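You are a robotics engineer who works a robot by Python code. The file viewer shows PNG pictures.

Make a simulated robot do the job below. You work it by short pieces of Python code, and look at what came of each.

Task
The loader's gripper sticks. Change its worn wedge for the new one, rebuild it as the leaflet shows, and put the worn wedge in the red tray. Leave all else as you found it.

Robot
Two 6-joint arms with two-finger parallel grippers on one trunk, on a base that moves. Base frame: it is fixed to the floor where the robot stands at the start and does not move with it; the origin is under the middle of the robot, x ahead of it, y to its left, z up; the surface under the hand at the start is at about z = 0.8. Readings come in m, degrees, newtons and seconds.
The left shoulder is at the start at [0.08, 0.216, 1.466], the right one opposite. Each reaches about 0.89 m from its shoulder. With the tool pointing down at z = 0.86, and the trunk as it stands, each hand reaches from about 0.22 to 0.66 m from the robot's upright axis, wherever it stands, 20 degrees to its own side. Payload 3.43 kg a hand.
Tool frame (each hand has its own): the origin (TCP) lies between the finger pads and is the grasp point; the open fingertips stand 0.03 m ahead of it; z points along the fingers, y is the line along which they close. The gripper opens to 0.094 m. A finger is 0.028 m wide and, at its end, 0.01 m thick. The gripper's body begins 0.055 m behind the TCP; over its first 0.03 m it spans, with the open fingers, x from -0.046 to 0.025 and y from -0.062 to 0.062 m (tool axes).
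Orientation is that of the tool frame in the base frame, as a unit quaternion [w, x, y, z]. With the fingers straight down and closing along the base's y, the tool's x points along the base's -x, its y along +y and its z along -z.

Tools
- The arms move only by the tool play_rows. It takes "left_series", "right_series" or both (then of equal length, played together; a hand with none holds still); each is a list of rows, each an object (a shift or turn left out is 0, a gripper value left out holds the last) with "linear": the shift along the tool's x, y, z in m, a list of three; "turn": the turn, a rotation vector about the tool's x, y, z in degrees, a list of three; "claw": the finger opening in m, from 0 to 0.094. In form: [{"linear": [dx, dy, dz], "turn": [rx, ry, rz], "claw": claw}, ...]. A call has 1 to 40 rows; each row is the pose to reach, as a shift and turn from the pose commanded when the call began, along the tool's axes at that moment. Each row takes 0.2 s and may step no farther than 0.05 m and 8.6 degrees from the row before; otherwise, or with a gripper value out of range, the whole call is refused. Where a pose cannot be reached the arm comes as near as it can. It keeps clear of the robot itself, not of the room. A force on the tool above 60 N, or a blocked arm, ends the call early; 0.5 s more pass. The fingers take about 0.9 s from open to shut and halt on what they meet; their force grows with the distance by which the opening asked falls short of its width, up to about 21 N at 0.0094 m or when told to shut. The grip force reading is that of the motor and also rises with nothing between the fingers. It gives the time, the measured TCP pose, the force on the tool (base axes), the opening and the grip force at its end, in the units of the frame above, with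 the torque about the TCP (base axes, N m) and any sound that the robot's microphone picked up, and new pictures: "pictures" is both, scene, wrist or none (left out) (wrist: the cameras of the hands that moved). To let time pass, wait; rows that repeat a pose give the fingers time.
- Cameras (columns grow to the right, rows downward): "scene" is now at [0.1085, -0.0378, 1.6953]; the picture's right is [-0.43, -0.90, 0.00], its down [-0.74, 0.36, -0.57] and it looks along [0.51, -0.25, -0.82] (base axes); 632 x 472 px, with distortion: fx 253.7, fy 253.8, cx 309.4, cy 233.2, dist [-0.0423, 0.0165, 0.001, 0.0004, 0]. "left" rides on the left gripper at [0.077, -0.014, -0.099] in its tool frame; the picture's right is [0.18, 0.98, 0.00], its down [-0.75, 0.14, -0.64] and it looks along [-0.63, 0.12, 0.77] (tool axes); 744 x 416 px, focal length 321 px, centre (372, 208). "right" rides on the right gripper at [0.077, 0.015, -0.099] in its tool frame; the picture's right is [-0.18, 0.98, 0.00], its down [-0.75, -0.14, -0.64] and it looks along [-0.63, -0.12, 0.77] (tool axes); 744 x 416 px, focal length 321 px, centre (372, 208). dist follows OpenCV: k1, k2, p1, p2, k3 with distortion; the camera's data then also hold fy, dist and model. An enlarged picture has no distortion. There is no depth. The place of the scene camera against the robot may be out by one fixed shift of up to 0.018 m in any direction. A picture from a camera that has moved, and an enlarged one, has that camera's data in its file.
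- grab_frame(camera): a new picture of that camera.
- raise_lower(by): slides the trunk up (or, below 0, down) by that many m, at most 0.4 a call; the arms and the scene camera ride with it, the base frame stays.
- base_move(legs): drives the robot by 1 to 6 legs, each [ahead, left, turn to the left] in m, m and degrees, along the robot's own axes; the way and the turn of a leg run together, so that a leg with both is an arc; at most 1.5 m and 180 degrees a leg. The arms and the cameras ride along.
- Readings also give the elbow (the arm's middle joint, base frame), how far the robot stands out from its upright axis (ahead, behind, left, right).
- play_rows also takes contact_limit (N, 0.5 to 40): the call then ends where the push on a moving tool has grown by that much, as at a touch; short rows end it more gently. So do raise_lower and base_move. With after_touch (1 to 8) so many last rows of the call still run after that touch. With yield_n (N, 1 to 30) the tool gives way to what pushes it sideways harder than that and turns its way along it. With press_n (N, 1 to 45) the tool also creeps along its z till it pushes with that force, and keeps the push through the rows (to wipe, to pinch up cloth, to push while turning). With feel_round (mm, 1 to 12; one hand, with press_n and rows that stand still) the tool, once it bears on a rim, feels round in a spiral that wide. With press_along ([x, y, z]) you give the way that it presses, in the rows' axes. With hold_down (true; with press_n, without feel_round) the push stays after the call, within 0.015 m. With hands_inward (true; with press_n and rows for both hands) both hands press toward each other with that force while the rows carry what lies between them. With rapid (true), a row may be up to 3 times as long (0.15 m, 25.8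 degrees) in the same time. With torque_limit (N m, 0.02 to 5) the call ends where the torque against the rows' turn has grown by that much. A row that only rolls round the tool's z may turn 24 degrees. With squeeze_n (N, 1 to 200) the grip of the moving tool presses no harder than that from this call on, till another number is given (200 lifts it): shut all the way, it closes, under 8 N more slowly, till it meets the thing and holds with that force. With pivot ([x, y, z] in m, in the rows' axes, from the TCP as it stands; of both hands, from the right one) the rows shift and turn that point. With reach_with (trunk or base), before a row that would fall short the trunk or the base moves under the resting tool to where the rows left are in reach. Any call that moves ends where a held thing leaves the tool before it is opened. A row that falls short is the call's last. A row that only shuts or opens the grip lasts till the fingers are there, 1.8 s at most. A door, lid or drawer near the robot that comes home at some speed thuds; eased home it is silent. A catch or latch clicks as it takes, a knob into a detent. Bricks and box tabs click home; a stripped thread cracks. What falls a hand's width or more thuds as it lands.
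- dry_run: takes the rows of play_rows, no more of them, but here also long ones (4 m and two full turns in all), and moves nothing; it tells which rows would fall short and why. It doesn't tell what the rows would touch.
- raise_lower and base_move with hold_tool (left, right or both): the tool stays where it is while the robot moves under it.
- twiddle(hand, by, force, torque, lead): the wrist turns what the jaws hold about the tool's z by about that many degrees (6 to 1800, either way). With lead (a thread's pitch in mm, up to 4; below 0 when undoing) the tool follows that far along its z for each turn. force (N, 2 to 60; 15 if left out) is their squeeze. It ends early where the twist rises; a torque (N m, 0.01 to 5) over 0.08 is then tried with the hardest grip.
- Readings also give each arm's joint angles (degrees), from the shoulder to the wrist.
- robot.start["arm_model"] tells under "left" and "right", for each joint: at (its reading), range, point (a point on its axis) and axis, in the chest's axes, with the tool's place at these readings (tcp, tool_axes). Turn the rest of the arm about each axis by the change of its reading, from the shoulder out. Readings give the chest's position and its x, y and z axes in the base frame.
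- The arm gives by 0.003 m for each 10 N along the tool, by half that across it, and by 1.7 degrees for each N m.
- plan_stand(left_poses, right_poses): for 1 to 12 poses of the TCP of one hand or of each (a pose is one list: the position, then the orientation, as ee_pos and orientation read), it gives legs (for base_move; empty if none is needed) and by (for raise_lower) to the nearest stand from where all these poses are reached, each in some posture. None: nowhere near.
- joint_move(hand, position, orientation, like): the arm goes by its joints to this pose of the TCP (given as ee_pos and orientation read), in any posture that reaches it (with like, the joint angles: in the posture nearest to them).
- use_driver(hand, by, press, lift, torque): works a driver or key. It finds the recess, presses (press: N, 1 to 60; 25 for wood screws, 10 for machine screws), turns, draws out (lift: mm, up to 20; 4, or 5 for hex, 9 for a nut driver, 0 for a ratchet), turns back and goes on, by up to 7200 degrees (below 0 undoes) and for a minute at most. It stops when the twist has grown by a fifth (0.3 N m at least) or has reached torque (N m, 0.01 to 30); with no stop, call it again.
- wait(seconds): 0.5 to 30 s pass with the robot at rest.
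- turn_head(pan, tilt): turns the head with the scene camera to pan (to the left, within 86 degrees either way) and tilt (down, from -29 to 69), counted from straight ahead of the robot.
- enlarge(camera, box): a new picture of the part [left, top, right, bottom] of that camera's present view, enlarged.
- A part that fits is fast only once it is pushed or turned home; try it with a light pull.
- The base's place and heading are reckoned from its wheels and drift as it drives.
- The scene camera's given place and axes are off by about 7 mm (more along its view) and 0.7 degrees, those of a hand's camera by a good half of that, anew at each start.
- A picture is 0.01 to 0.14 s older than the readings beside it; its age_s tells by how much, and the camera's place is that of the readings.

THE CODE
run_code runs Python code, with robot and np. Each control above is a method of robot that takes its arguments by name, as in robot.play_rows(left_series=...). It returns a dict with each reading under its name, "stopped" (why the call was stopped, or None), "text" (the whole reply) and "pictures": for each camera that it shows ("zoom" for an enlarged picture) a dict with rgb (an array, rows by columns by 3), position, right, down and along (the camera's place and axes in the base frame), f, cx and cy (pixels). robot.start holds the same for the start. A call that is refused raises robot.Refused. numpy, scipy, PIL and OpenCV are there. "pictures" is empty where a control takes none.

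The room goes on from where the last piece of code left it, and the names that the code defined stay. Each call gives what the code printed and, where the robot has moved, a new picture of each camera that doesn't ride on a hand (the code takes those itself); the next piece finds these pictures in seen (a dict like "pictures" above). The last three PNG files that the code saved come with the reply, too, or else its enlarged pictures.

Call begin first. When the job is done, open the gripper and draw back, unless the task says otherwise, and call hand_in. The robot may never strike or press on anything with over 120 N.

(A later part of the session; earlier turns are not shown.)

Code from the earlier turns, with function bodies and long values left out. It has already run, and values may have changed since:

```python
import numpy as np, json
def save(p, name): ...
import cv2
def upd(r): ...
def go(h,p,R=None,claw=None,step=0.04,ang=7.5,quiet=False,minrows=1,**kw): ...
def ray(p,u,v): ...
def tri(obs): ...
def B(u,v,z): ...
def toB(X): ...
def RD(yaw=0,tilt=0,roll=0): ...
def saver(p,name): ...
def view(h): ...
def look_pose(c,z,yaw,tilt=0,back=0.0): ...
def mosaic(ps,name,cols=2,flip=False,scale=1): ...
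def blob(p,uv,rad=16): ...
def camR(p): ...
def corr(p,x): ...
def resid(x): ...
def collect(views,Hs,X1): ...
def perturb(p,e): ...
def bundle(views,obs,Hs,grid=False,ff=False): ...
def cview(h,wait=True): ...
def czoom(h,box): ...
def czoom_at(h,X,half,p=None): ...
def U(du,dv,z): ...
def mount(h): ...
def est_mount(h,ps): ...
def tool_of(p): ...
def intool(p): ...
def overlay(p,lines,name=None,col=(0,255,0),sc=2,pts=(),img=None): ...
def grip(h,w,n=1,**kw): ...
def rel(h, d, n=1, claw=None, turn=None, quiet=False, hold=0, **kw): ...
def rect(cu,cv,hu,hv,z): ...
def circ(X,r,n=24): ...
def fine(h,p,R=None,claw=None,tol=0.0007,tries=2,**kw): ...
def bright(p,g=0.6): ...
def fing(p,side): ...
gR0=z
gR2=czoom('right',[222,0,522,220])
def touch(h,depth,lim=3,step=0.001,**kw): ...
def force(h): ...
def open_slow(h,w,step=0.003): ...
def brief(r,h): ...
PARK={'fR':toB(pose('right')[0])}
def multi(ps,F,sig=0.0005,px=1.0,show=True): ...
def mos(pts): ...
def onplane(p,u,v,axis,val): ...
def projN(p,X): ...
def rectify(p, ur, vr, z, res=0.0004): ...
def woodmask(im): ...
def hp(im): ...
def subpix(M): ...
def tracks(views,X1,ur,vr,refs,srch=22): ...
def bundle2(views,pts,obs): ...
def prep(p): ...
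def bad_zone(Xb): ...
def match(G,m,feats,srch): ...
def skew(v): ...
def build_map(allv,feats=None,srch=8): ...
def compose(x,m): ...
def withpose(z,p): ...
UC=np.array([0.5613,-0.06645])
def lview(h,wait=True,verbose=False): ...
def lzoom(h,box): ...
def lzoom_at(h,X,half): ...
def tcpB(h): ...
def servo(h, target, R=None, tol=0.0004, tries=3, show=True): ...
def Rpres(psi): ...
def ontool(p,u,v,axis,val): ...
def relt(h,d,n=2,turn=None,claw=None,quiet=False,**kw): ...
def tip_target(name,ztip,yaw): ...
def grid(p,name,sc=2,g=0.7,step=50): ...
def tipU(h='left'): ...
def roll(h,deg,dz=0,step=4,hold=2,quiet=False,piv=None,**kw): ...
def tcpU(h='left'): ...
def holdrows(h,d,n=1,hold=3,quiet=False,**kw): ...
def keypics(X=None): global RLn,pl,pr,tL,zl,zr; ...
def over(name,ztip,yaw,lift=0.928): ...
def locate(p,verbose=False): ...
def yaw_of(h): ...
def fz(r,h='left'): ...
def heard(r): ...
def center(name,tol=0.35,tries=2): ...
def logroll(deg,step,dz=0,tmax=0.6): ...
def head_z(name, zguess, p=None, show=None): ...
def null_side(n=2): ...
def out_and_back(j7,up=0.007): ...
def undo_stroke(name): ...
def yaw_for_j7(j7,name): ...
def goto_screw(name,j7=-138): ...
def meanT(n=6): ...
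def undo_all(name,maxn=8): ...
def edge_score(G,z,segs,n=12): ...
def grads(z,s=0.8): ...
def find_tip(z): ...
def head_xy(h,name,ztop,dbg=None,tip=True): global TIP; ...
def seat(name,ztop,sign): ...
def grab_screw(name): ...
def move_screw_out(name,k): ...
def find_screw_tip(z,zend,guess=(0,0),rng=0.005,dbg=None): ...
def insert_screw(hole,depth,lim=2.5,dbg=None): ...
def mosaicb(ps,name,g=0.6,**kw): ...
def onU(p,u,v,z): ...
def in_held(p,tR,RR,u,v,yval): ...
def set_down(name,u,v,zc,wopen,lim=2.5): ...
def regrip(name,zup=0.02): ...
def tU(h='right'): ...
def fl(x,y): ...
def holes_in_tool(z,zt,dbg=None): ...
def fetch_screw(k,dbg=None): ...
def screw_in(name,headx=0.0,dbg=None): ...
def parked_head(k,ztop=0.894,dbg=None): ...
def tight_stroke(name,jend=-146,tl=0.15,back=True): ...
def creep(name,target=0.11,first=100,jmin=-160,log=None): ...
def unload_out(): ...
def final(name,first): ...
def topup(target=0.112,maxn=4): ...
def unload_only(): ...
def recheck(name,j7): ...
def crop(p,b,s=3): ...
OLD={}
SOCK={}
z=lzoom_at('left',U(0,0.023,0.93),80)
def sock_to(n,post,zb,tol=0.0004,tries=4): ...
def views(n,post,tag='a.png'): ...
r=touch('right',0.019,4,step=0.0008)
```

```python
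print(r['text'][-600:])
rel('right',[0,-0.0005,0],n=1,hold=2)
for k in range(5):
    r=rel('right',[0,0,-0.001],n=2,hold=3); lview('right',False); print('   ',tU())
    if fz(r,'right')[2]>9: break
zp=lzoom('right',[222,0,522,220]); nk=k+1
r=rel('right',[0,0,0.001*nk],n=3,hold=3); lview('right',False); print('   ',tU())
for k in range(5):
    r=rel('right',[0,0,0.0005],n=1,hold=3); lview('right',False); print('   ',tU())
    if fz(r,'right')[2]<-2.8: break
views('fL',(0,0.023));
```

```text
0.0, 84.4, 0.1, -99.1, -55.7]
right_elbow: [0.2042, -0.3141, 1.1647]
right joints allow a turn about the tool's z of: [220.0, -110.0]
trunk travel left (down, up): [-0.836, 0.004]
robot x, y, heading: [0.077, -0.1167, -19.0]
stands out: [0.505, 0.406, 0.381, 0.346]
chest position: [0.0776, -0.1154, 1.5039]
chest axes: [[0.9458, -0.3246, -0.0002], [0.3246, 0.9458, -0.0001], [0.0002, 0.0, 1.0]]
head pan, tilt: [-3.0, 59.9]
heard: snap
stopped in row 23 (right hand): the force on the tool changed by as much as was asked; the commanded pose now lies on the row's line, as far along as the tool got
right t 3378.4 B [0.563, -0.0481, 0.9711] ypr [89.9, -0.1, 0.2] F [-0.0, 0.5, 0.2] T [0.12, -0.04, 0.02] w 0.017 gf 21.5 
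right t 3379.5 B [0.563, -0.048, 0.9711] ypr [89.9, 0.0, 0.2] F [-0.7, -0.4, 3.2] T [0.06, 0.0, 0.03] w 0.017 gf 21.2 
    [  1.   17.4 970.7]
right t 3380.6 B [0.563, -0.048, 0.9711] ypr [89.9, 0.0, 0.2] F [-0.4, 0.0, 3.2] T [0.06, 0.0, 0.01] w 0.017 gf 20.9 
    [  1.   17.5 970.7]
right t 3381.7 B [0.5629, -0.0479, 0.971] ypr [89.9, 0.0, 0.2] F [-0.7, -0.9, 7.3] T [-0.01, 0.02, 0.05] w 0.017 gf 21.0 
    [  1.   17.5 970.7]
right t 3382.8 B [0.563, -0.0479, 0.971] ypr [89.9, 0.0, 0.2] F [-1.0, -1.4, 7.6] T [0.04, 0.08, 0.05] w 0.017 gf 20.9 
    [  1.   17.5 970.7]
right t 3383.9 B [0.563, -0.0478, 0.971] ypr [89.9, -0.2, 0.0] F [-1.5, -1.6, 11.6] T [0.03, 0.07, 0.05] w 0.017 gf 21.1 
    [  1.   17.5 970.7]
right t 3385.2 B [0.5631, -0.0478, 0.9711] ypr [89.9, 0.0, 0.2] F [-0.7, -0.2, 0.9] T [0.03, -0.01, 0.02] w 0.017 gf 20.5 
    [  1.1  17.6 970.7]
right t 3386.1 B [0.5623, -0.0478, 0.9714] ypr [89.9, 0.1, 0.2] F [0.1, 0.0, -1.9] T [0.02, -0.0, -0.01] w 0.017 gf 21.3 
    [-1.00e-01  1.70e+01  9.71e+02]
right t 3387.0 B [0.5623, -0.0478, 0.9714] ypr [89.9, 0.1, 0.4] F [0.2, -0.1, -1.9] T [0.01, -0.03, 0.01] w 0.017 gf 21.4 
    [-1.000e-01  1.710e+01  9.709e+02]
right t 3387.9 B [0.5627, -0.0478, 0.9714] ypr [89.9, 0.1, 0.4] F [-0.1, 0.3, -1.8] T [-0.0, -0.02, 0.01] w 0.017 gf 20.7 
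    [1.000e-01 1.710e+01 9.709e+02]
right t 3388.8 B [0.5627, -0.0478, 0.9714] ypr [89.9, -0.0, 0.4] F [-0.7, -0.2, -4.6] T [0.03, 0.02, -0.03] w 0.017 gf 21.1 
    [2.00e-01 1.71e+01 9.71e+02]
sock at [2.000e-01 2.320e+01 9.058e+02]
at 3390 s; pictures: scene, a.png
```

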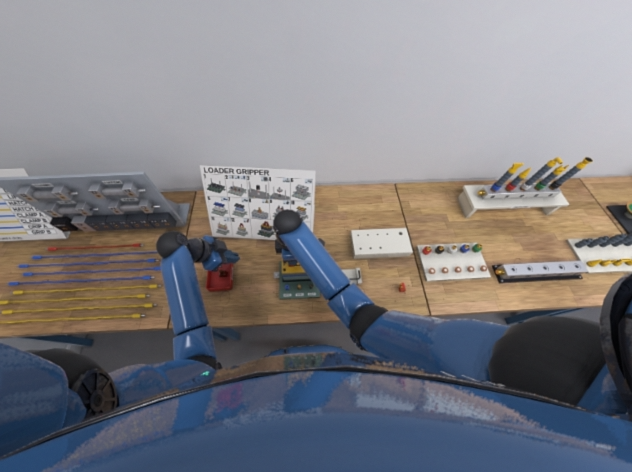

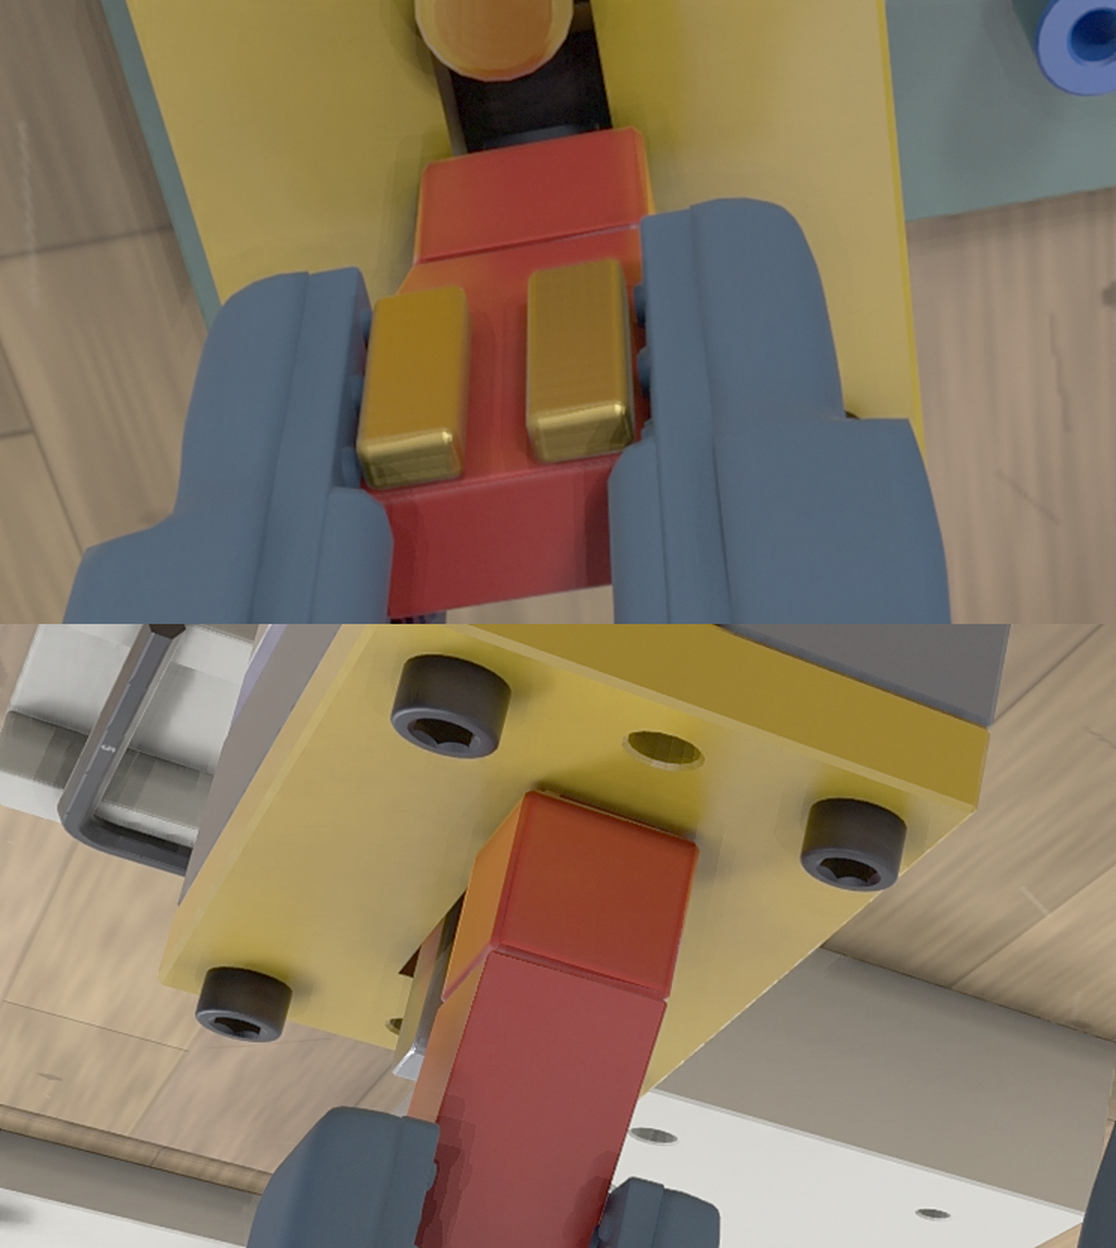

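```python
r=rel('right',[0,0,-0.0022],n=2,hold=3)
open_slow('right',0.036)
rel('right',[0,0,0.05],n=6,contact_limit=4)
pl=lview('left'); zL1=lzoom_at('left',U(0,0.023,0.925),75)
go('right',B(0.52,-0.24,1.02),RD(90),step=0.03,quiet=True)
regrip('fR',zup=0.045)
pr=lview('right'); zA=lzoom('right',[222,0,522,220])
r=rel('right',[0,0,0.02],n=5,contact_limit=5)
go('right',B(PARK['fR'][0],PARK['fR'][1],0.95),RD(90),step=0.025)
pr=lview('right'); zB=lzoom('right',[222,0,522,220])
bx=[290,170,450,416]
mosaic([crop(p,bx) for p in (zA,zB,gR2)],'a.png',cols=3)
mosaicb([zL1],'b.png',cols=1,flip=True)
```

```text
right t 3390.9 B [0.5632, -0.0475, 0.9712] ypr [89.9, -0.0, 0.4] F [-0.8, -0.0, -0.2] T [0.01, 0.03, 0.03] w 0.017 gf 21.3 
right t 3392.9 B [0.5618, -0.0478, 0.9705] ypr [89.9, -0.0, 0.4] F [-0.2, 0.1, 0.1] T [-0.03, 0.02, 0.01] w 0.0361 gf 0.1 
right t 3395.3 B [0.5611, -0.0465, 1.0209] ypr [89.9, -0.0, 0.4] F [-0.5, 0.3, -0.6] T [0.01, -0.02, -0.05] w 0.0361 gf 0.1 
right servo at [ 0.4791 -0.4475  0.8657] err mm [ 0.29 -0.25 -0.4 ] turn [-0.05 -0.08  0.07] k 3 n 29
right t 3408.1 B [0.4785, -0.4462, 0.8645] ypr [89.9, 0.5, 0.1] F [0.1, 0.0, -0.0] T [-0.01, -0.0, 0.0] w 0.0172 gf 20.7 
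right t 3408.6 B [0.4785, -0.4463, 0.8645] ypr [89.9, 0.5, 0.1] F [0.3, 0.4, -0.2] T [-0.0, 0.01, 0.01] w 0.0172 gf 20.9 
[-1.24372482e-04  4.94908055e-04  9.19789076e-05]
right t 3410.6 B [0.4787, -0.4471, 0.8853] ypr [89.9, 0.5, 0.1] F [-0.7, 0.2, -0.7] T [-0.04, -0.01, -0.01] w 0.0172 gf 20.6 
right t 3411.6 B [0.4797, -0.4472, 0.9514] ypr [90.5, -0.1, 0.2] F [1.4, 0.3, -0.1] T [-0.0, 0.01, 0.0] w 0.0172 gf 21.1
at 3412 s; pictures: scene, a.png, b.png
```

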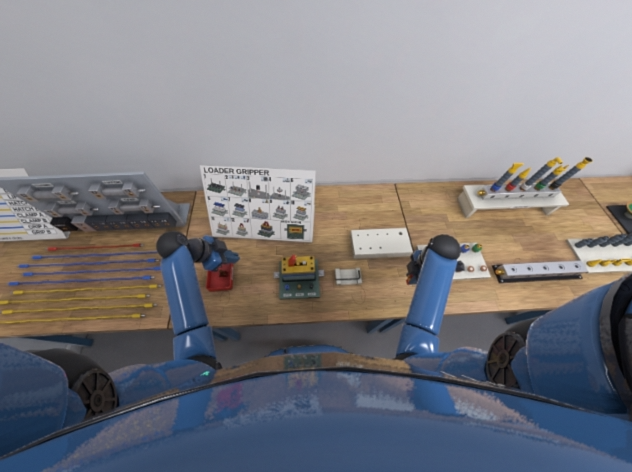

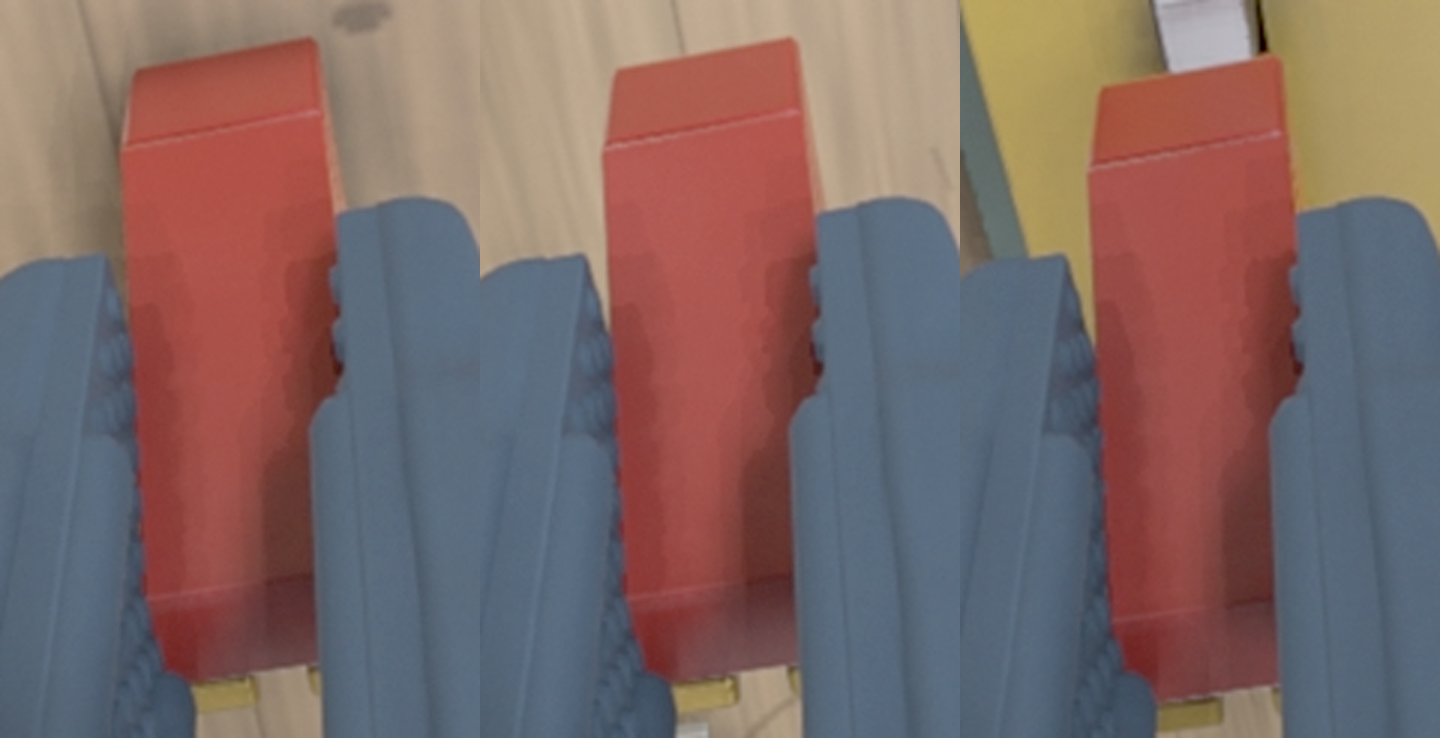

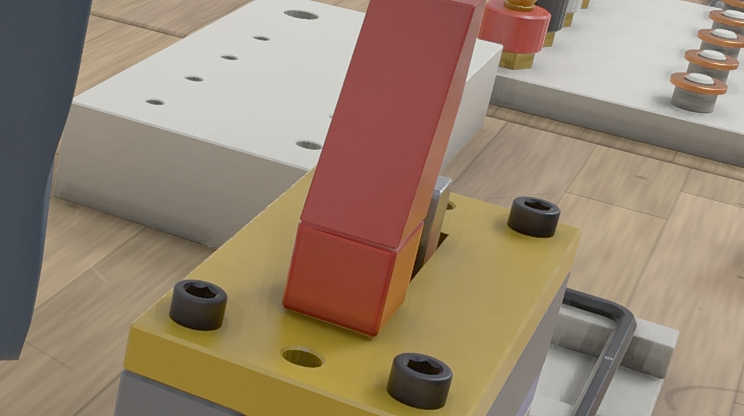

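```python
def shift_px(a,b,box):
    A=np.asarray(a['rgb']).astype('f4'); Bq=np.asarray(b['rgb']).astype('f4')
    f=lambda g:np.clip((g[...,0]-g[...,1])/(g[...,0]+g[...,1]+10),0.2,0.45)
    T=f(A)[box[1]:box[3],box[0]:box[2]]; Sx=f(Bq)[box[1]-14:box[3]+14,box[0]-14:box[2]+14]
    T=cv2.resize(T,None,fx=4,fy=4,interpolation=cv2.INTER_CUBIC); Sx=cv2.resize(Sx,None,fx=4,fy=4,interpolation=cv2.INTER_CUBIC)
    m=cv2.matchTemplate(Sx,T,cv2.TM_CCOEFF_NORMED); _,v,_,loc=cv2.minMaxLoc(m); return np.array(loc)/4-14,round(v,2)
print('gR0->gR2',shift_px(gR0,gR2,[322,180,410,215])); print('gR0->now',shift_px(gR0,zB,[322,180,410,215]))
d,_=shift_px(gR0,zB,[322,180,410,215])
a=ontool(zB,367,194,2,0.065); b=ontool(zB,367+d[0],194+d[1],2,0.065); print(np.round(a*1000,1),np.round((b-a)*1000,2))
a2=ontool(zB,368,373.5,2,0.005); b2=ontool(zB,368-1,373.5-8.3,2,0.005); print(np.round((b2-a2)*1000,2))
mosaic([crop(p,[310,165,430,245],5) for p in (gR0,gR2,zB)],'a.png',cols=3)
```

```text
gR0->gR2 (array([0.5, 1. ]), 0.99)
gR0->now (array([-0.75, -5.  ]), 1.0)
[12.1  0.1 65. ] [1.46 0.07 0.  ]
[ 2.39  0.23 -0.  ]
at 3412 s; pictures: a.png
```

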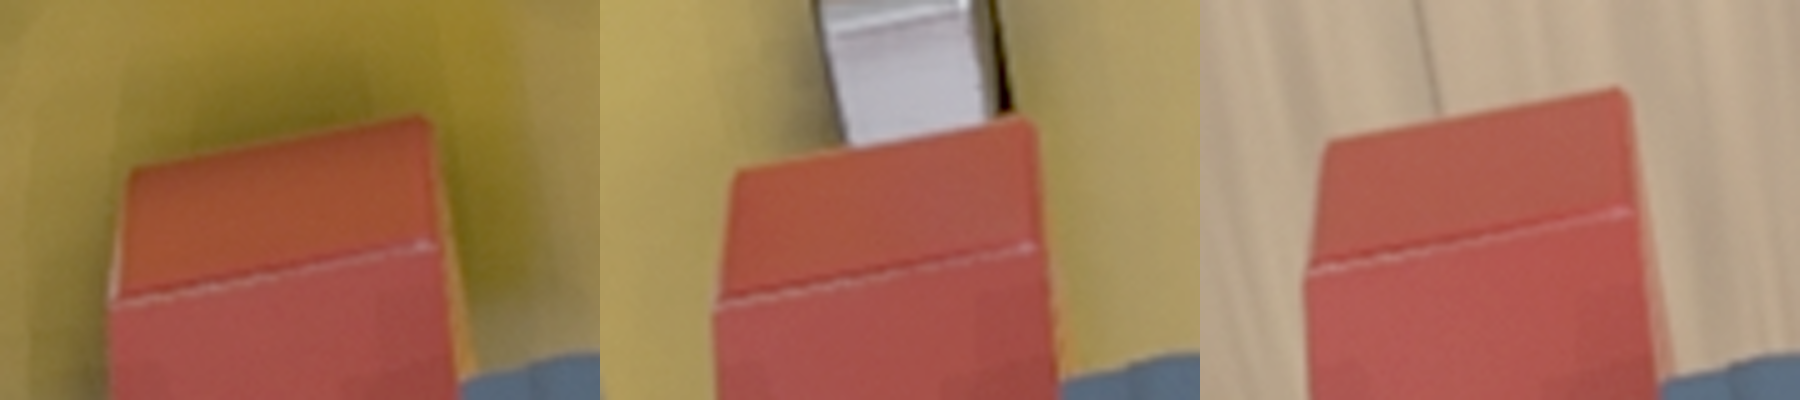

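```python
SOCK['fR']=SOCK['fR']+[0.0014,0.0001,0]
go('right',B(0.52,-0.26,1.02),RD(90),step=0.025,quiet=True)
go('right',U(0,-0.03,1.02),RD(90),step=0.02)
pr=lview('right'); z=lzoom_at('right',U(0,-0.02,0.917),62)
overlay(z,[rect(0,s*0.023,0.0052,0.0062,0.917) for s in (-1,)]+[rect(0,0,0.0065,0.031,0.9037)],'b.png')
servo('right',toB(U(0,-0.0187,0.992)),RD(90),tol=0.0006,tries=3)
sock_to('fR',(0,-0.023),0.9205)
pr=lview('right'); tR,RR=tool_of(pr); z1=lzoom_at('right',U(0,-0.023,0.917),80); print('sock at',np.round((toB(tR+RR@SOCK['fR'])-[*UC,0])*1000,1))
pl=lview('left'); z2=lzoom_at('left',U(0,-0.01,0.93),80)
mosaicb([z1,z2],'a.png',cols=1,scale=1.5)
```

```text
right t 3416.8 B [0.5618, -0.096, 1.0195] ypr [89.8, 0.2, 0.1] F [0.6, 0.3, -1.0] T [-0.01, -0.05, 0.0] w 0.0169 gf 21.1 
right servo at [ 0.5617 -0.0852  0.9922] err mm [-0.44  0.05 -0.22] turn [-0.23 -0.07 -0.21] k 3 n 30
right servo at [ 0.5614 -0.0847  0.9859] err mm [-0.21 -0.47 -0.37] turn [0. 0. 0.] k 4 n 32
sock at [ 2.000e-01 -2.260e+01  9.209e+02]
at 3428 s; pictures: scene, b.png, a.png
```

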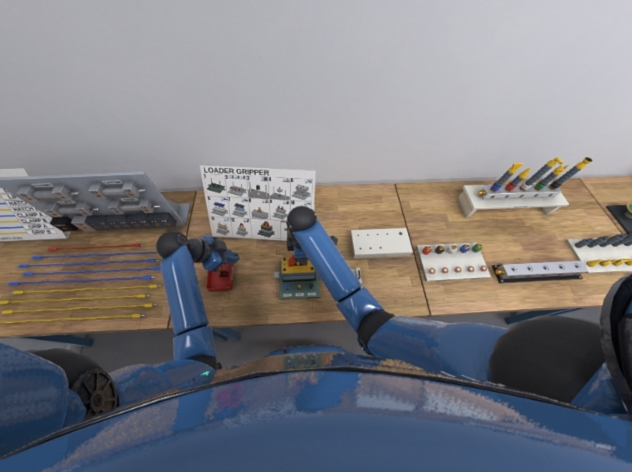

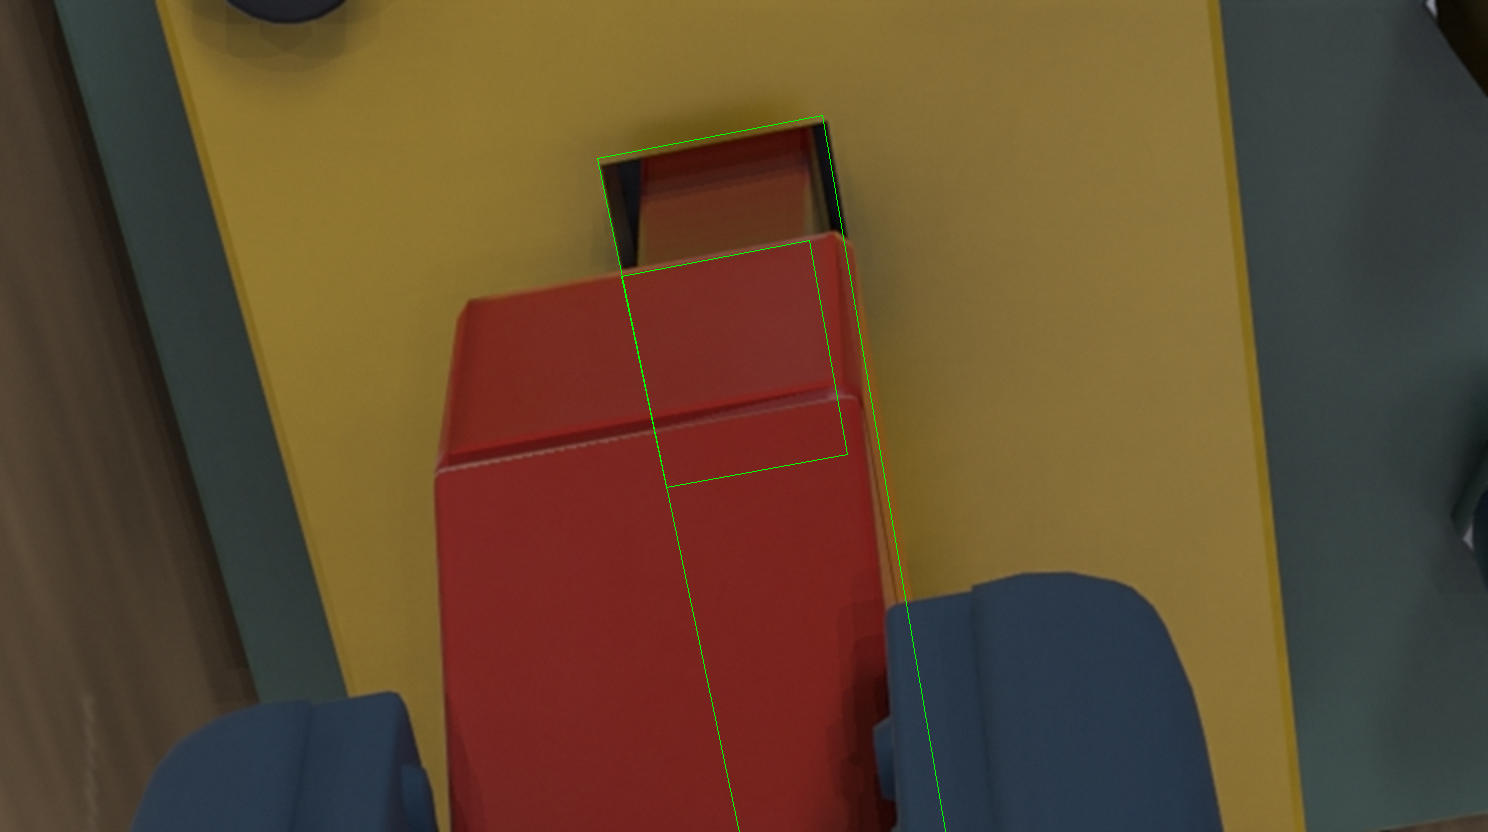

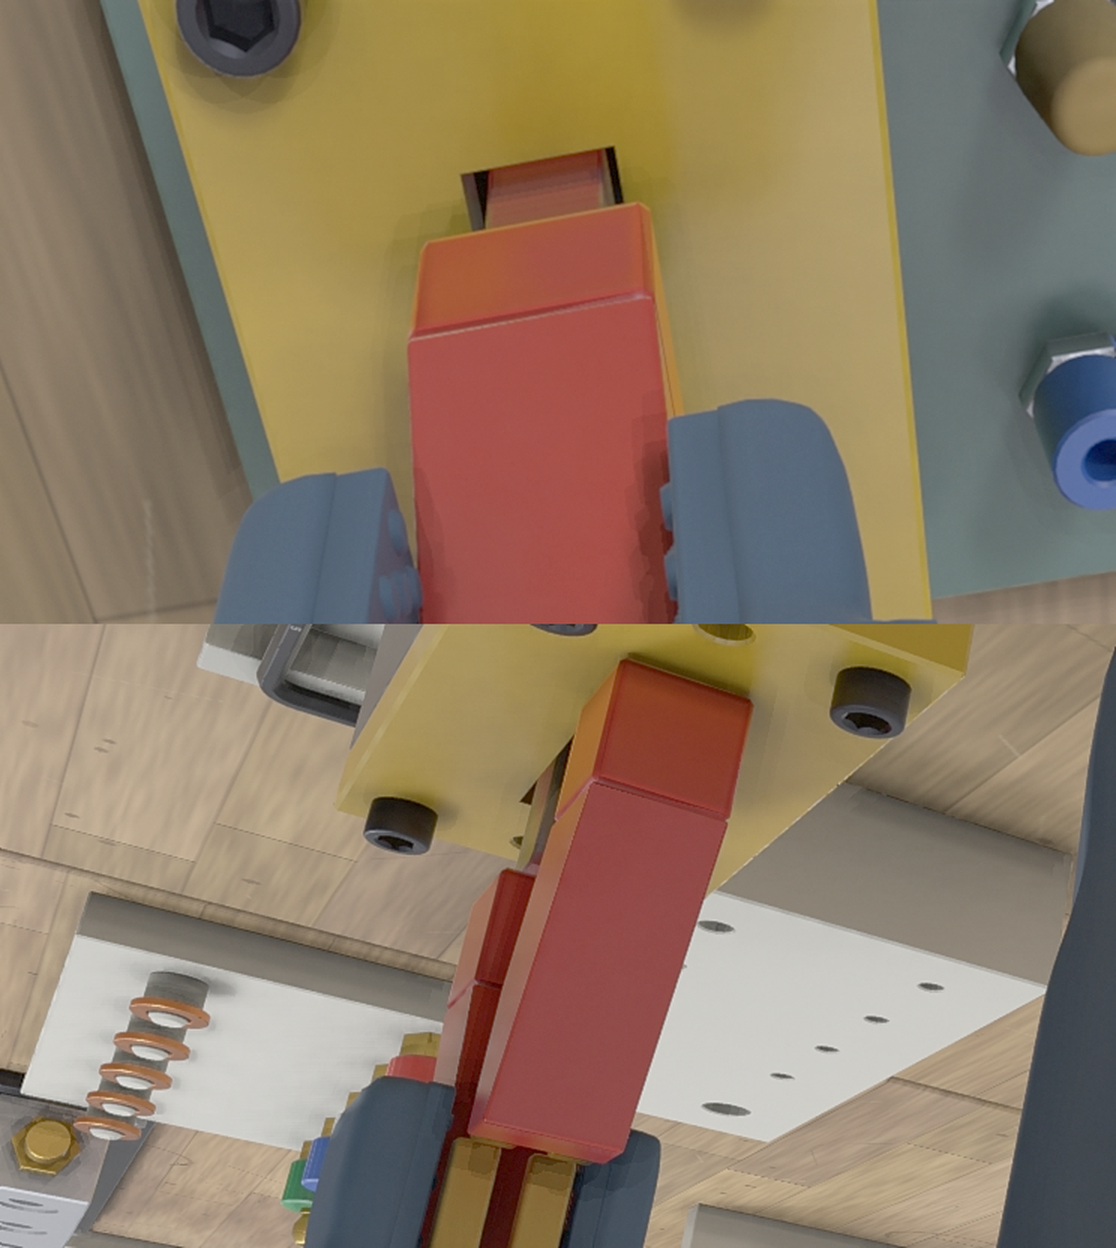

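```python
r=touch('right',0.019,4,step=0.0008)
force('right'); views('fR',(0,-0.023));
```

```text
right t 3433.6 B [0.5614, -0.0842, 0.9701] ypr [90.2, -0.2, 0.0] F [-0.1, 0.7, 0.8] T [-0.02, 0.02, 0.0] w 0.017 gf 21.3 STOP stopped in row 24 (right hand): the force on the tool changed by as much as was asked; the commanded pose now  heard: snap
right t 3434.2 B [0.5614, -0.0842, 0.9701] ypr [90.2, -0.2, 0.0] F [0.1, 0.2, 1.1] T [-0.03, 0.01, -0.02] w 0.0169 gf 21.2 
sock at [ 4.000e-01 -2.270e+01  9.049e+02]
at 3435 s; pictures: scene, a.png
```

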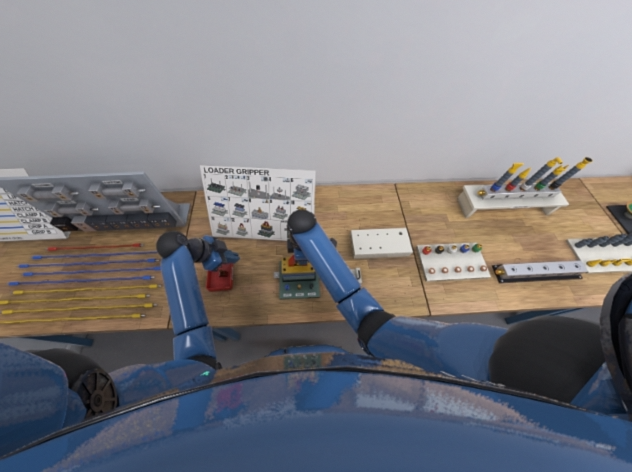

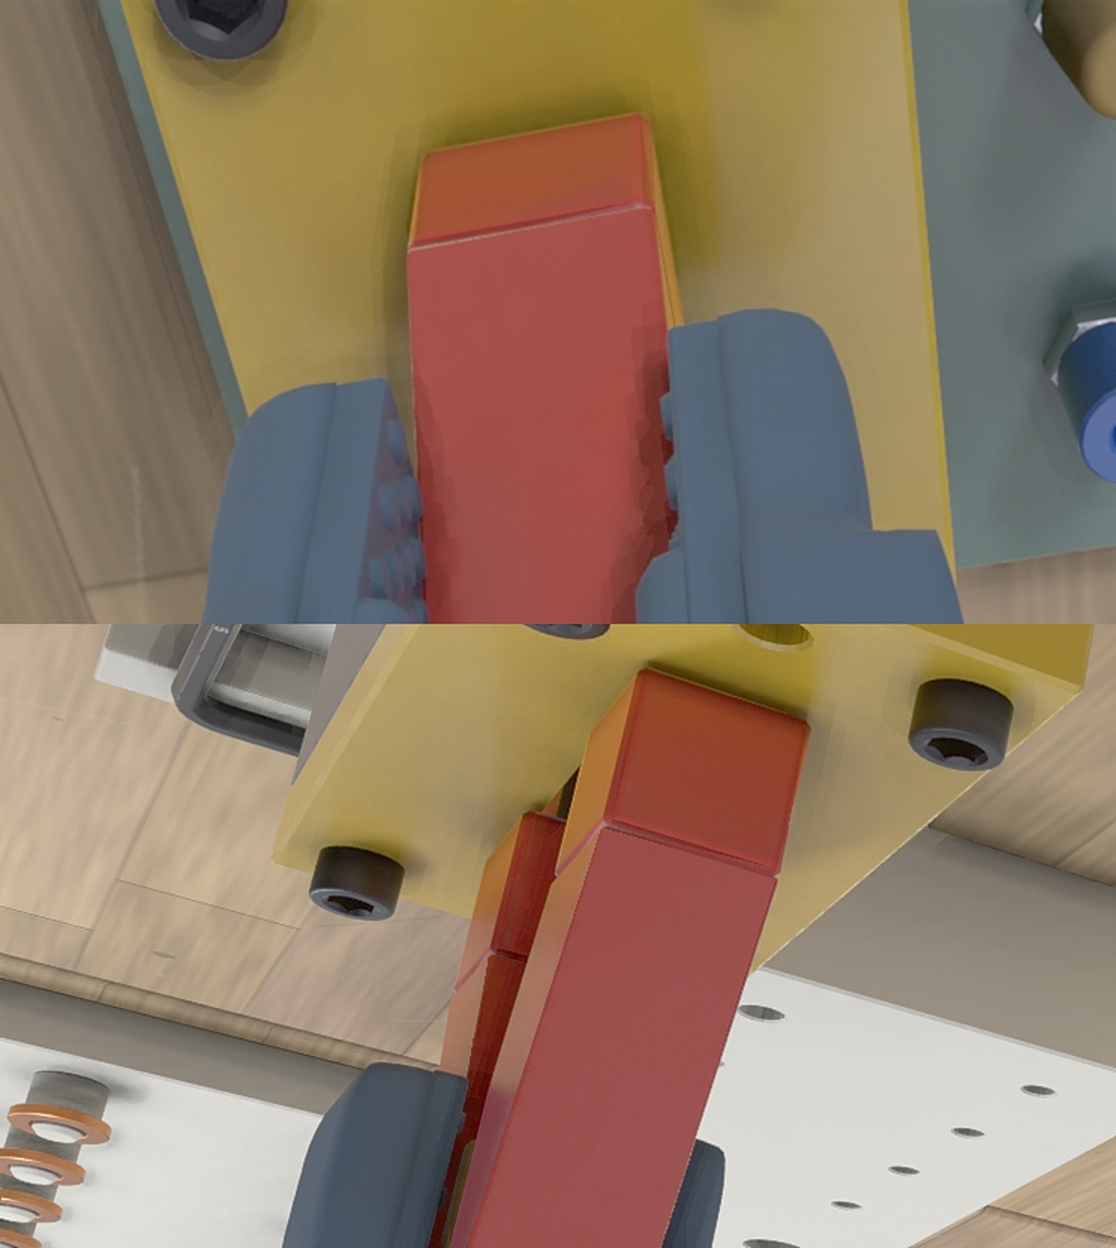

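```python
for k in range(5):
    r=rel('right',[0,0,-0.001],n=2,hold=3); lview('right',False); print('   ',tU())
    if fz(r,'right')[2]>9: break
nk=k+1
r=rel('right',[0,0,0.001*nk],n=3,hold=3); lview('right',False); print('   ',tU())
for k in range(6):
    r=rel('right',[0,0,0.0005],n=1,hold=3); lview('right',False); print('   ',tU())
    if fz(r,'right')[2]<-2.5: break
r=rel('right',[0,0,-0.0005*(k+1)-0.0003],n=2,hold=3); lview('right',False); print('   ',tU())
open_slow('right',0.036)
rel('right',[0,0,0.05],n=6,contact_limit=4)
pl=lview('left'); zL1=lzoom_at('left',U(0,0.0,0.935),95)
pr=lview('right'); z=lzoom('right',[222,0,522,220])
mosaicb([zL1],'b.png',cols=1,flip=True); mosaicb([z],'a.png',cols=1)
```

```text
right t 3436.2 B [0.5615, -0.0836, 0.9698] ypr [90.2, -0.1, -0.1] F [0.5, -0.3, 0.6] T [-0.07, -0.08, 0.02] w 0.0169 gf 21.0 
    [-6.000e-01 -1.900e+01  9.697e+02]
right t 3437.3 B [0.5615, -0.0834, 0.9698] ypr [90.2, -0.1, 0.1] F [0.3, -0.2, 3.4] T [-0.1, -0.04, -0.03] w 0.0169 gf 20.5 
    [-5.000e-01 -1.880e+01  9.697e+02]
right t 3438.4 B [0.5616, -0.0833, 0.9697] ypr [90.2, -0.1, 0.1] F [-0.1, -0.3, 5.3] T [-0.13, 0.02, -0.03] w 0.0172 gf 21.3 
    [-5.000e-01 -1.870e+01  9.696e+02]
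right t 3439.5 B [0.5616, -0.0831, 0.9696] ypr [90.2, -0.1, 0.1] F [-0.5, -0.4, 7.6] T [-0.13, 0.02, -0.01] w 0.017 gf 21.6 
    [-3.000e-01 -1.800e+01  9.698e+02]
right t 3440.6 B [0.5605, -0.0833, 0.969] ypr [90.2, 0.0, 0.0] F [-0.7, -0.5, 10.5] T [-0.08, 0.04, 0.01] w 0.0172 gf 21.2 
    [-3.000e-01 -1.770e+01  9.697e+02]
right t 3441.9 B [0.5617, -0.0845, 0.969] ypr [90.2, -0.2, 0.1] F [0.4, 0.9, 0.7] T [-0.03, -0.03, 0.01] w 0.0172 gf 21.3 
    [ 2.000e-01 -1.850e+01  9.696e+02]
right t 3442.8 B [0.5619, -0.0845, 0.9693] ypr [90.1, -0.2, 0.0] F [0.0, 0.1, -1.6] T [-0.01, 0.02, 0.0] w 0.0172 gf 21.2 
    [ 4.000e-01 -1.850e+01  9.699e+02]
right t 3443.7 B [0.562, -0.0844, 0.9693] ypr [90.1, -0.2, 0.0] F [-0.3, 0.1, -1.6] T [0.02, -0.02, 0.01] w 0.0172 gf 21.5 
    [ 5.000e-01 -1.840e+01  9.699e+02]
right t 3444.6 B [0.562, -0.0844, 0.9693] ypr [90.1, -0.2, 0.0] F [-0.1, -0.1, -1.4] T [0.04, -0.03, 0.0] w 0.0172 gf 21.5 
    [ 5.000e-01 -1.850e+01  9.699e+02]
right t 3445.5 B [0.562, -0.0844, 0.9694] ypr [90.1, -0.1, -0.1] F [-0.3, 0.2, -4.4] T [0.01, -0.02, 0.03] w 0.0172 gf 21.0 
    [ 3.00e-01 -1.85e+01  9.70e+02]
right t 3446.6 B [0.5624, -0.0837, 0.9698] ypr [90.1, -0.2, -0.1] F [0.3, -0.1, -0.8] T [-0.01, 0.01, -0.02] w 0.0172 gf 21.2 
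    [ 7.000e-01 -1.830e+01  9.697e+02]
right t 3448.6 B [0.5625, -0.0833, 0.9694] ypr [90.1, -0.1, -0.1] F [0.1, -0.2, 0.2] T [-0.01, -0.01, 0.0] w 0.0364 gf 0.0 
right t 3451.0 B [0.5615, -0.0845, 1.0193] ypr [90.1, -0.2, 0.0] F [-0.1, 0.7, -0.3] T [-0.01, -0.03, -0.03] w 0.0364 gf 0.2
at 3452 s; pictures: scene, b.png, a.png
```

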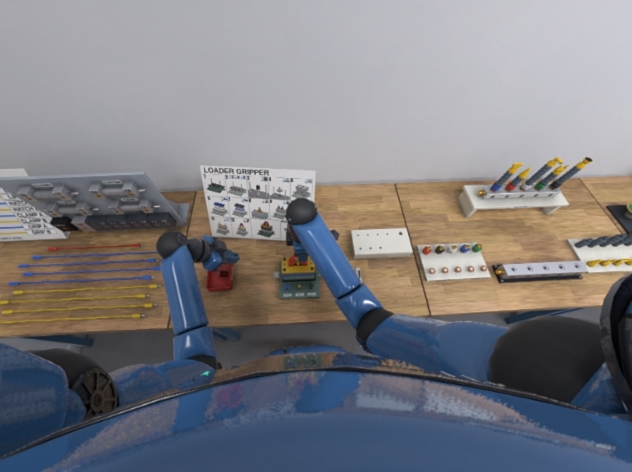

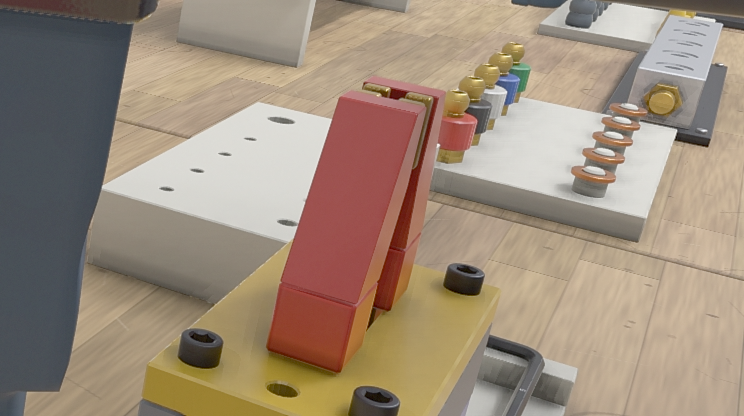

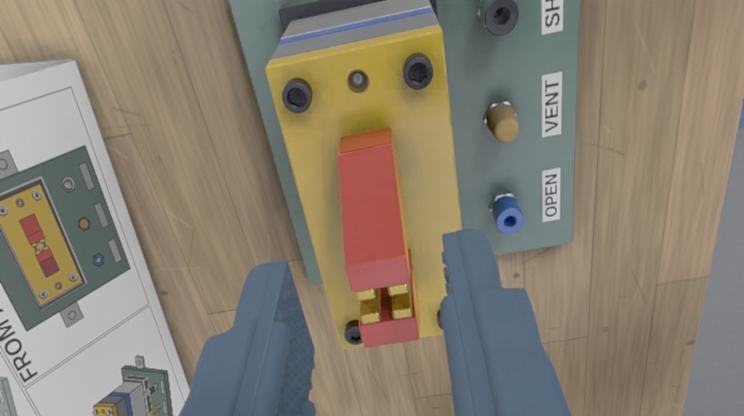

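```python
go('right',B(0.50,-0.20,1.03),RD(90),step=0.03,quiet=True)
go('right',B(0.46,-0.17,1.02),RD(0),claw=0.09,quiet=True)
go('right',B(0.44,-0.08,0.98),RD(0,35),step=0.02,ang=5)
pr=lview('right'); z=lzoom_at('right',U(0,0,0.915),130)
mosaicb([z],'a.png',cols=1,scale=2); mosaicb([pr],'b.png',cols=1)
```

```text
right t 3458.7 B [0.44, -0.0801, 0.9811] ypr [-0.3, -35.2, 0.3] F [0.2, -0.0, 0.2] T [0.03, 0.01, -0.02] w 0.0895 gf 0.1
at 3459 s; pictures: scene, a.png, b.png
```

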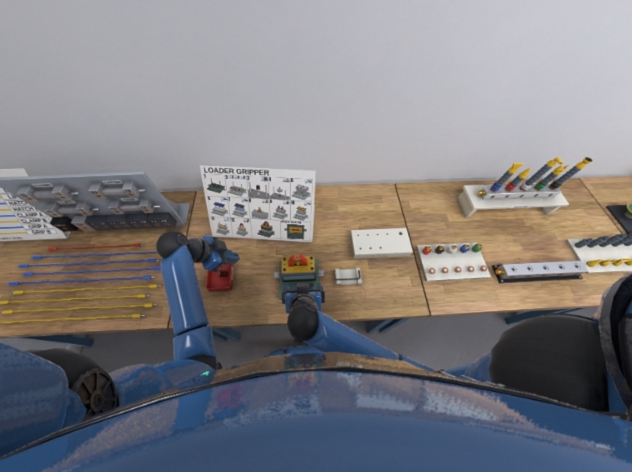

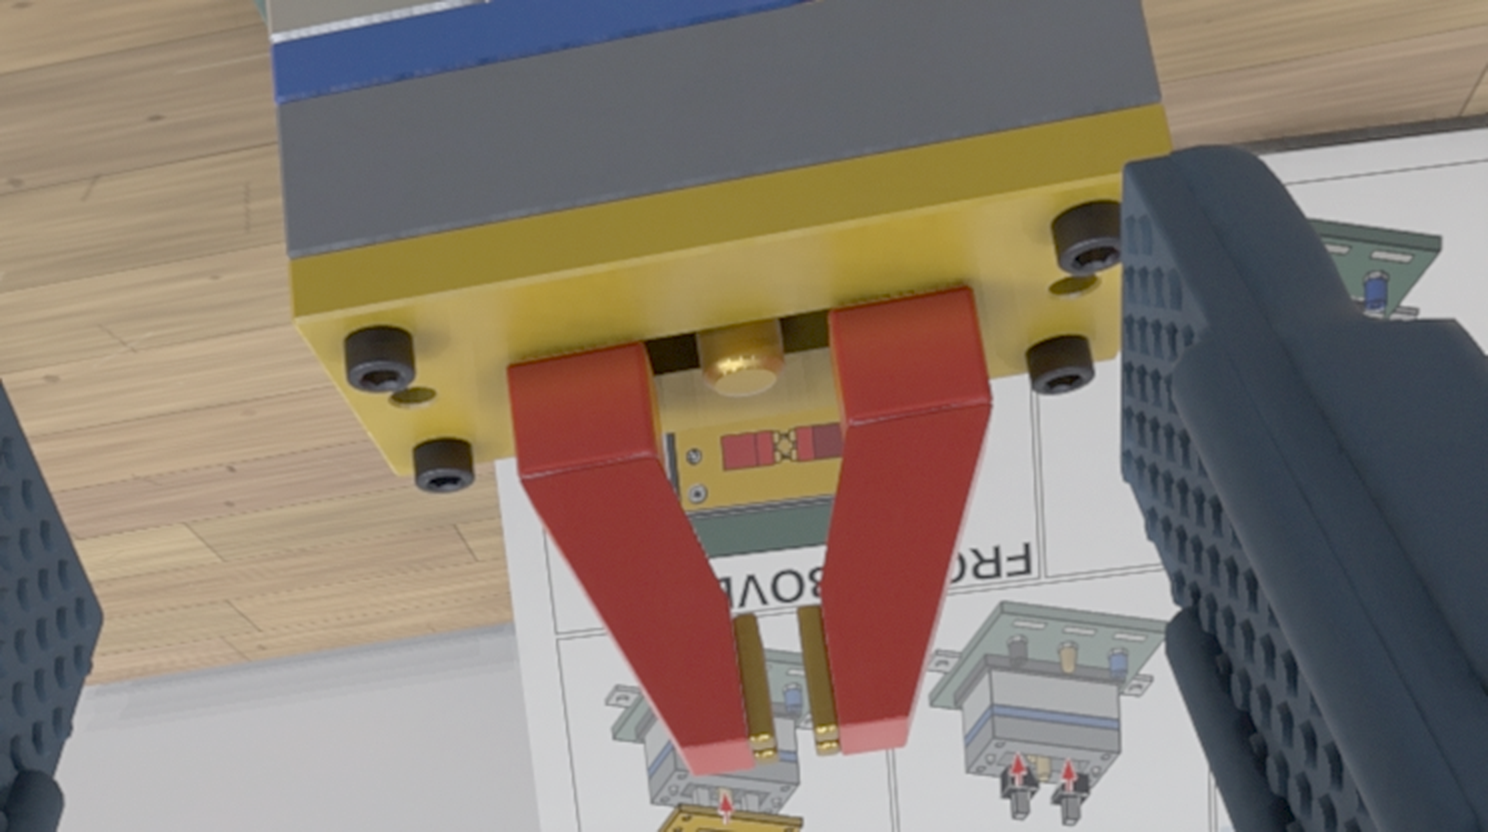

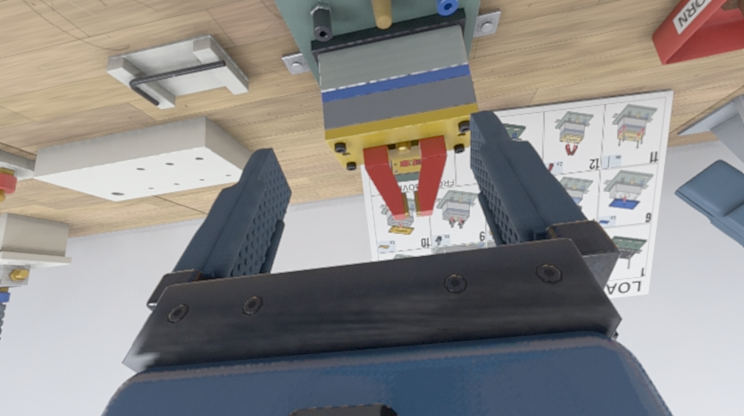

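```python
def onu(p,x,y,u):
    o,d=ray(p,x,y); o=toB(o); d=toB(d); X=o+d*(UC[0]+u-o[0])/d[0]; return np.round((X-[*UC,0])*1000,1)
print('tops',onu(z,682/2,746/2,-0.0088),onu(z,908/2,717/2,-0.0088),'feet',onu(z,510/2,366/2,-0.0088),onu(z,972/2,288/2,-0.0088))
go('right',B(0.40,-0.28,1.03),RD(0),claw=0.09,step=0.025,ang=6)
go('left',B(0.53,0.22,1.02),RD(-40),claw=0.09,step=0.025,ang=6)
pl=lview('left'); zt=lzoom_at('left',B(0.573,0.235,0.82),130)
go('left',B(0.42,0.30,1.03),RD(0),claw=0.09,step=0.025,ang=6)
upd(robot.wait(seconds=2))
r=robot.enlarge(camera='scene',box=[190,160,430,320]); save(r['pictures']['zoom'],'a.png')
mosaicb([zt],'b.png',cols=1,flip=True)
save(robot.start['pictures']['scene'],'c.png')
```

```text
tops [ -8.8 -14.1 963.8] [ -8.8  15.7 964.1] feet [ -8.8 -31.6 905.4] [ -8.8  33.5 905.3]
right t 3461.4 B [0.3994, -0.2804, 1.0322] ypr [0.2, -0.3, 0.3] F [0.3, 0.4, -1.0] T [0.03, 0.0, -0.05] w 0.0895 gf 0.1 
left t 3463.1 B [0.5305, 0.2196, 1.0194] ypr [-39.9, -0.0, -0.3] F [-0.3, 0.2, -0.2] T [-0.02, 0.0, -0.01] w 0.0905 gf 0.0 
left t 3465.5 B [0.4192, 0.2993, 1.0301] ypr [-0.0, -0.1, 0.2] F [0.9, 0.7, 0.1] T [0.02, 0.02, 0.02] w 0.0905 gf 0.0
at 3467 s; pictures: scene, a.png, b.png, c.png
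```

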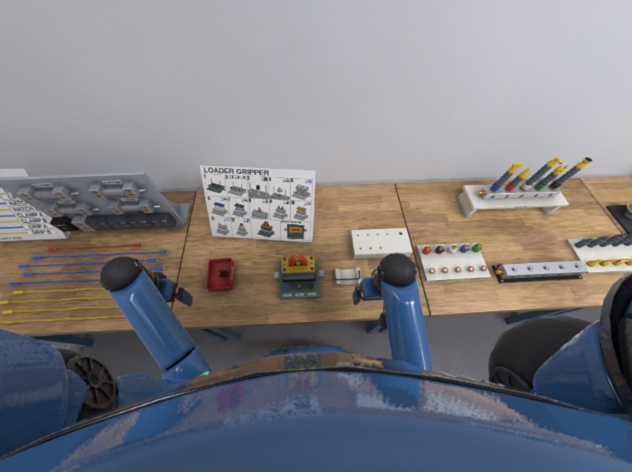

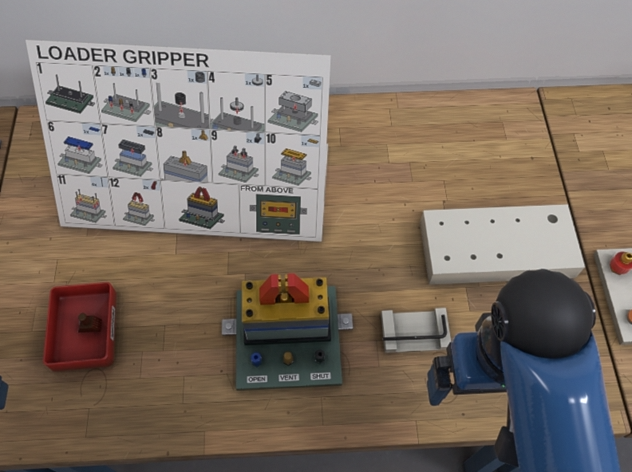

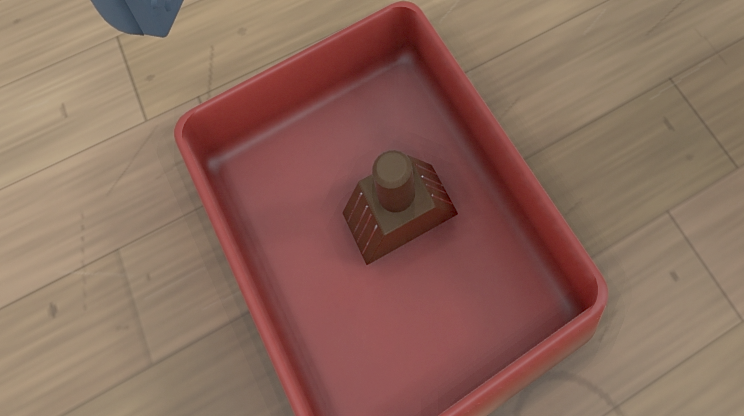

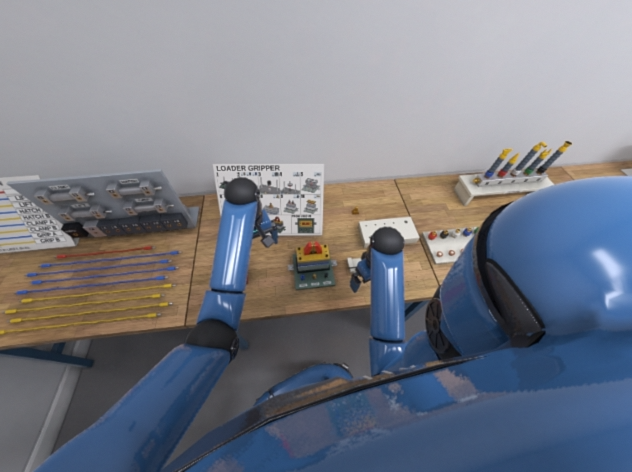

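Request:
hand_in()

```text
Handed in.
```

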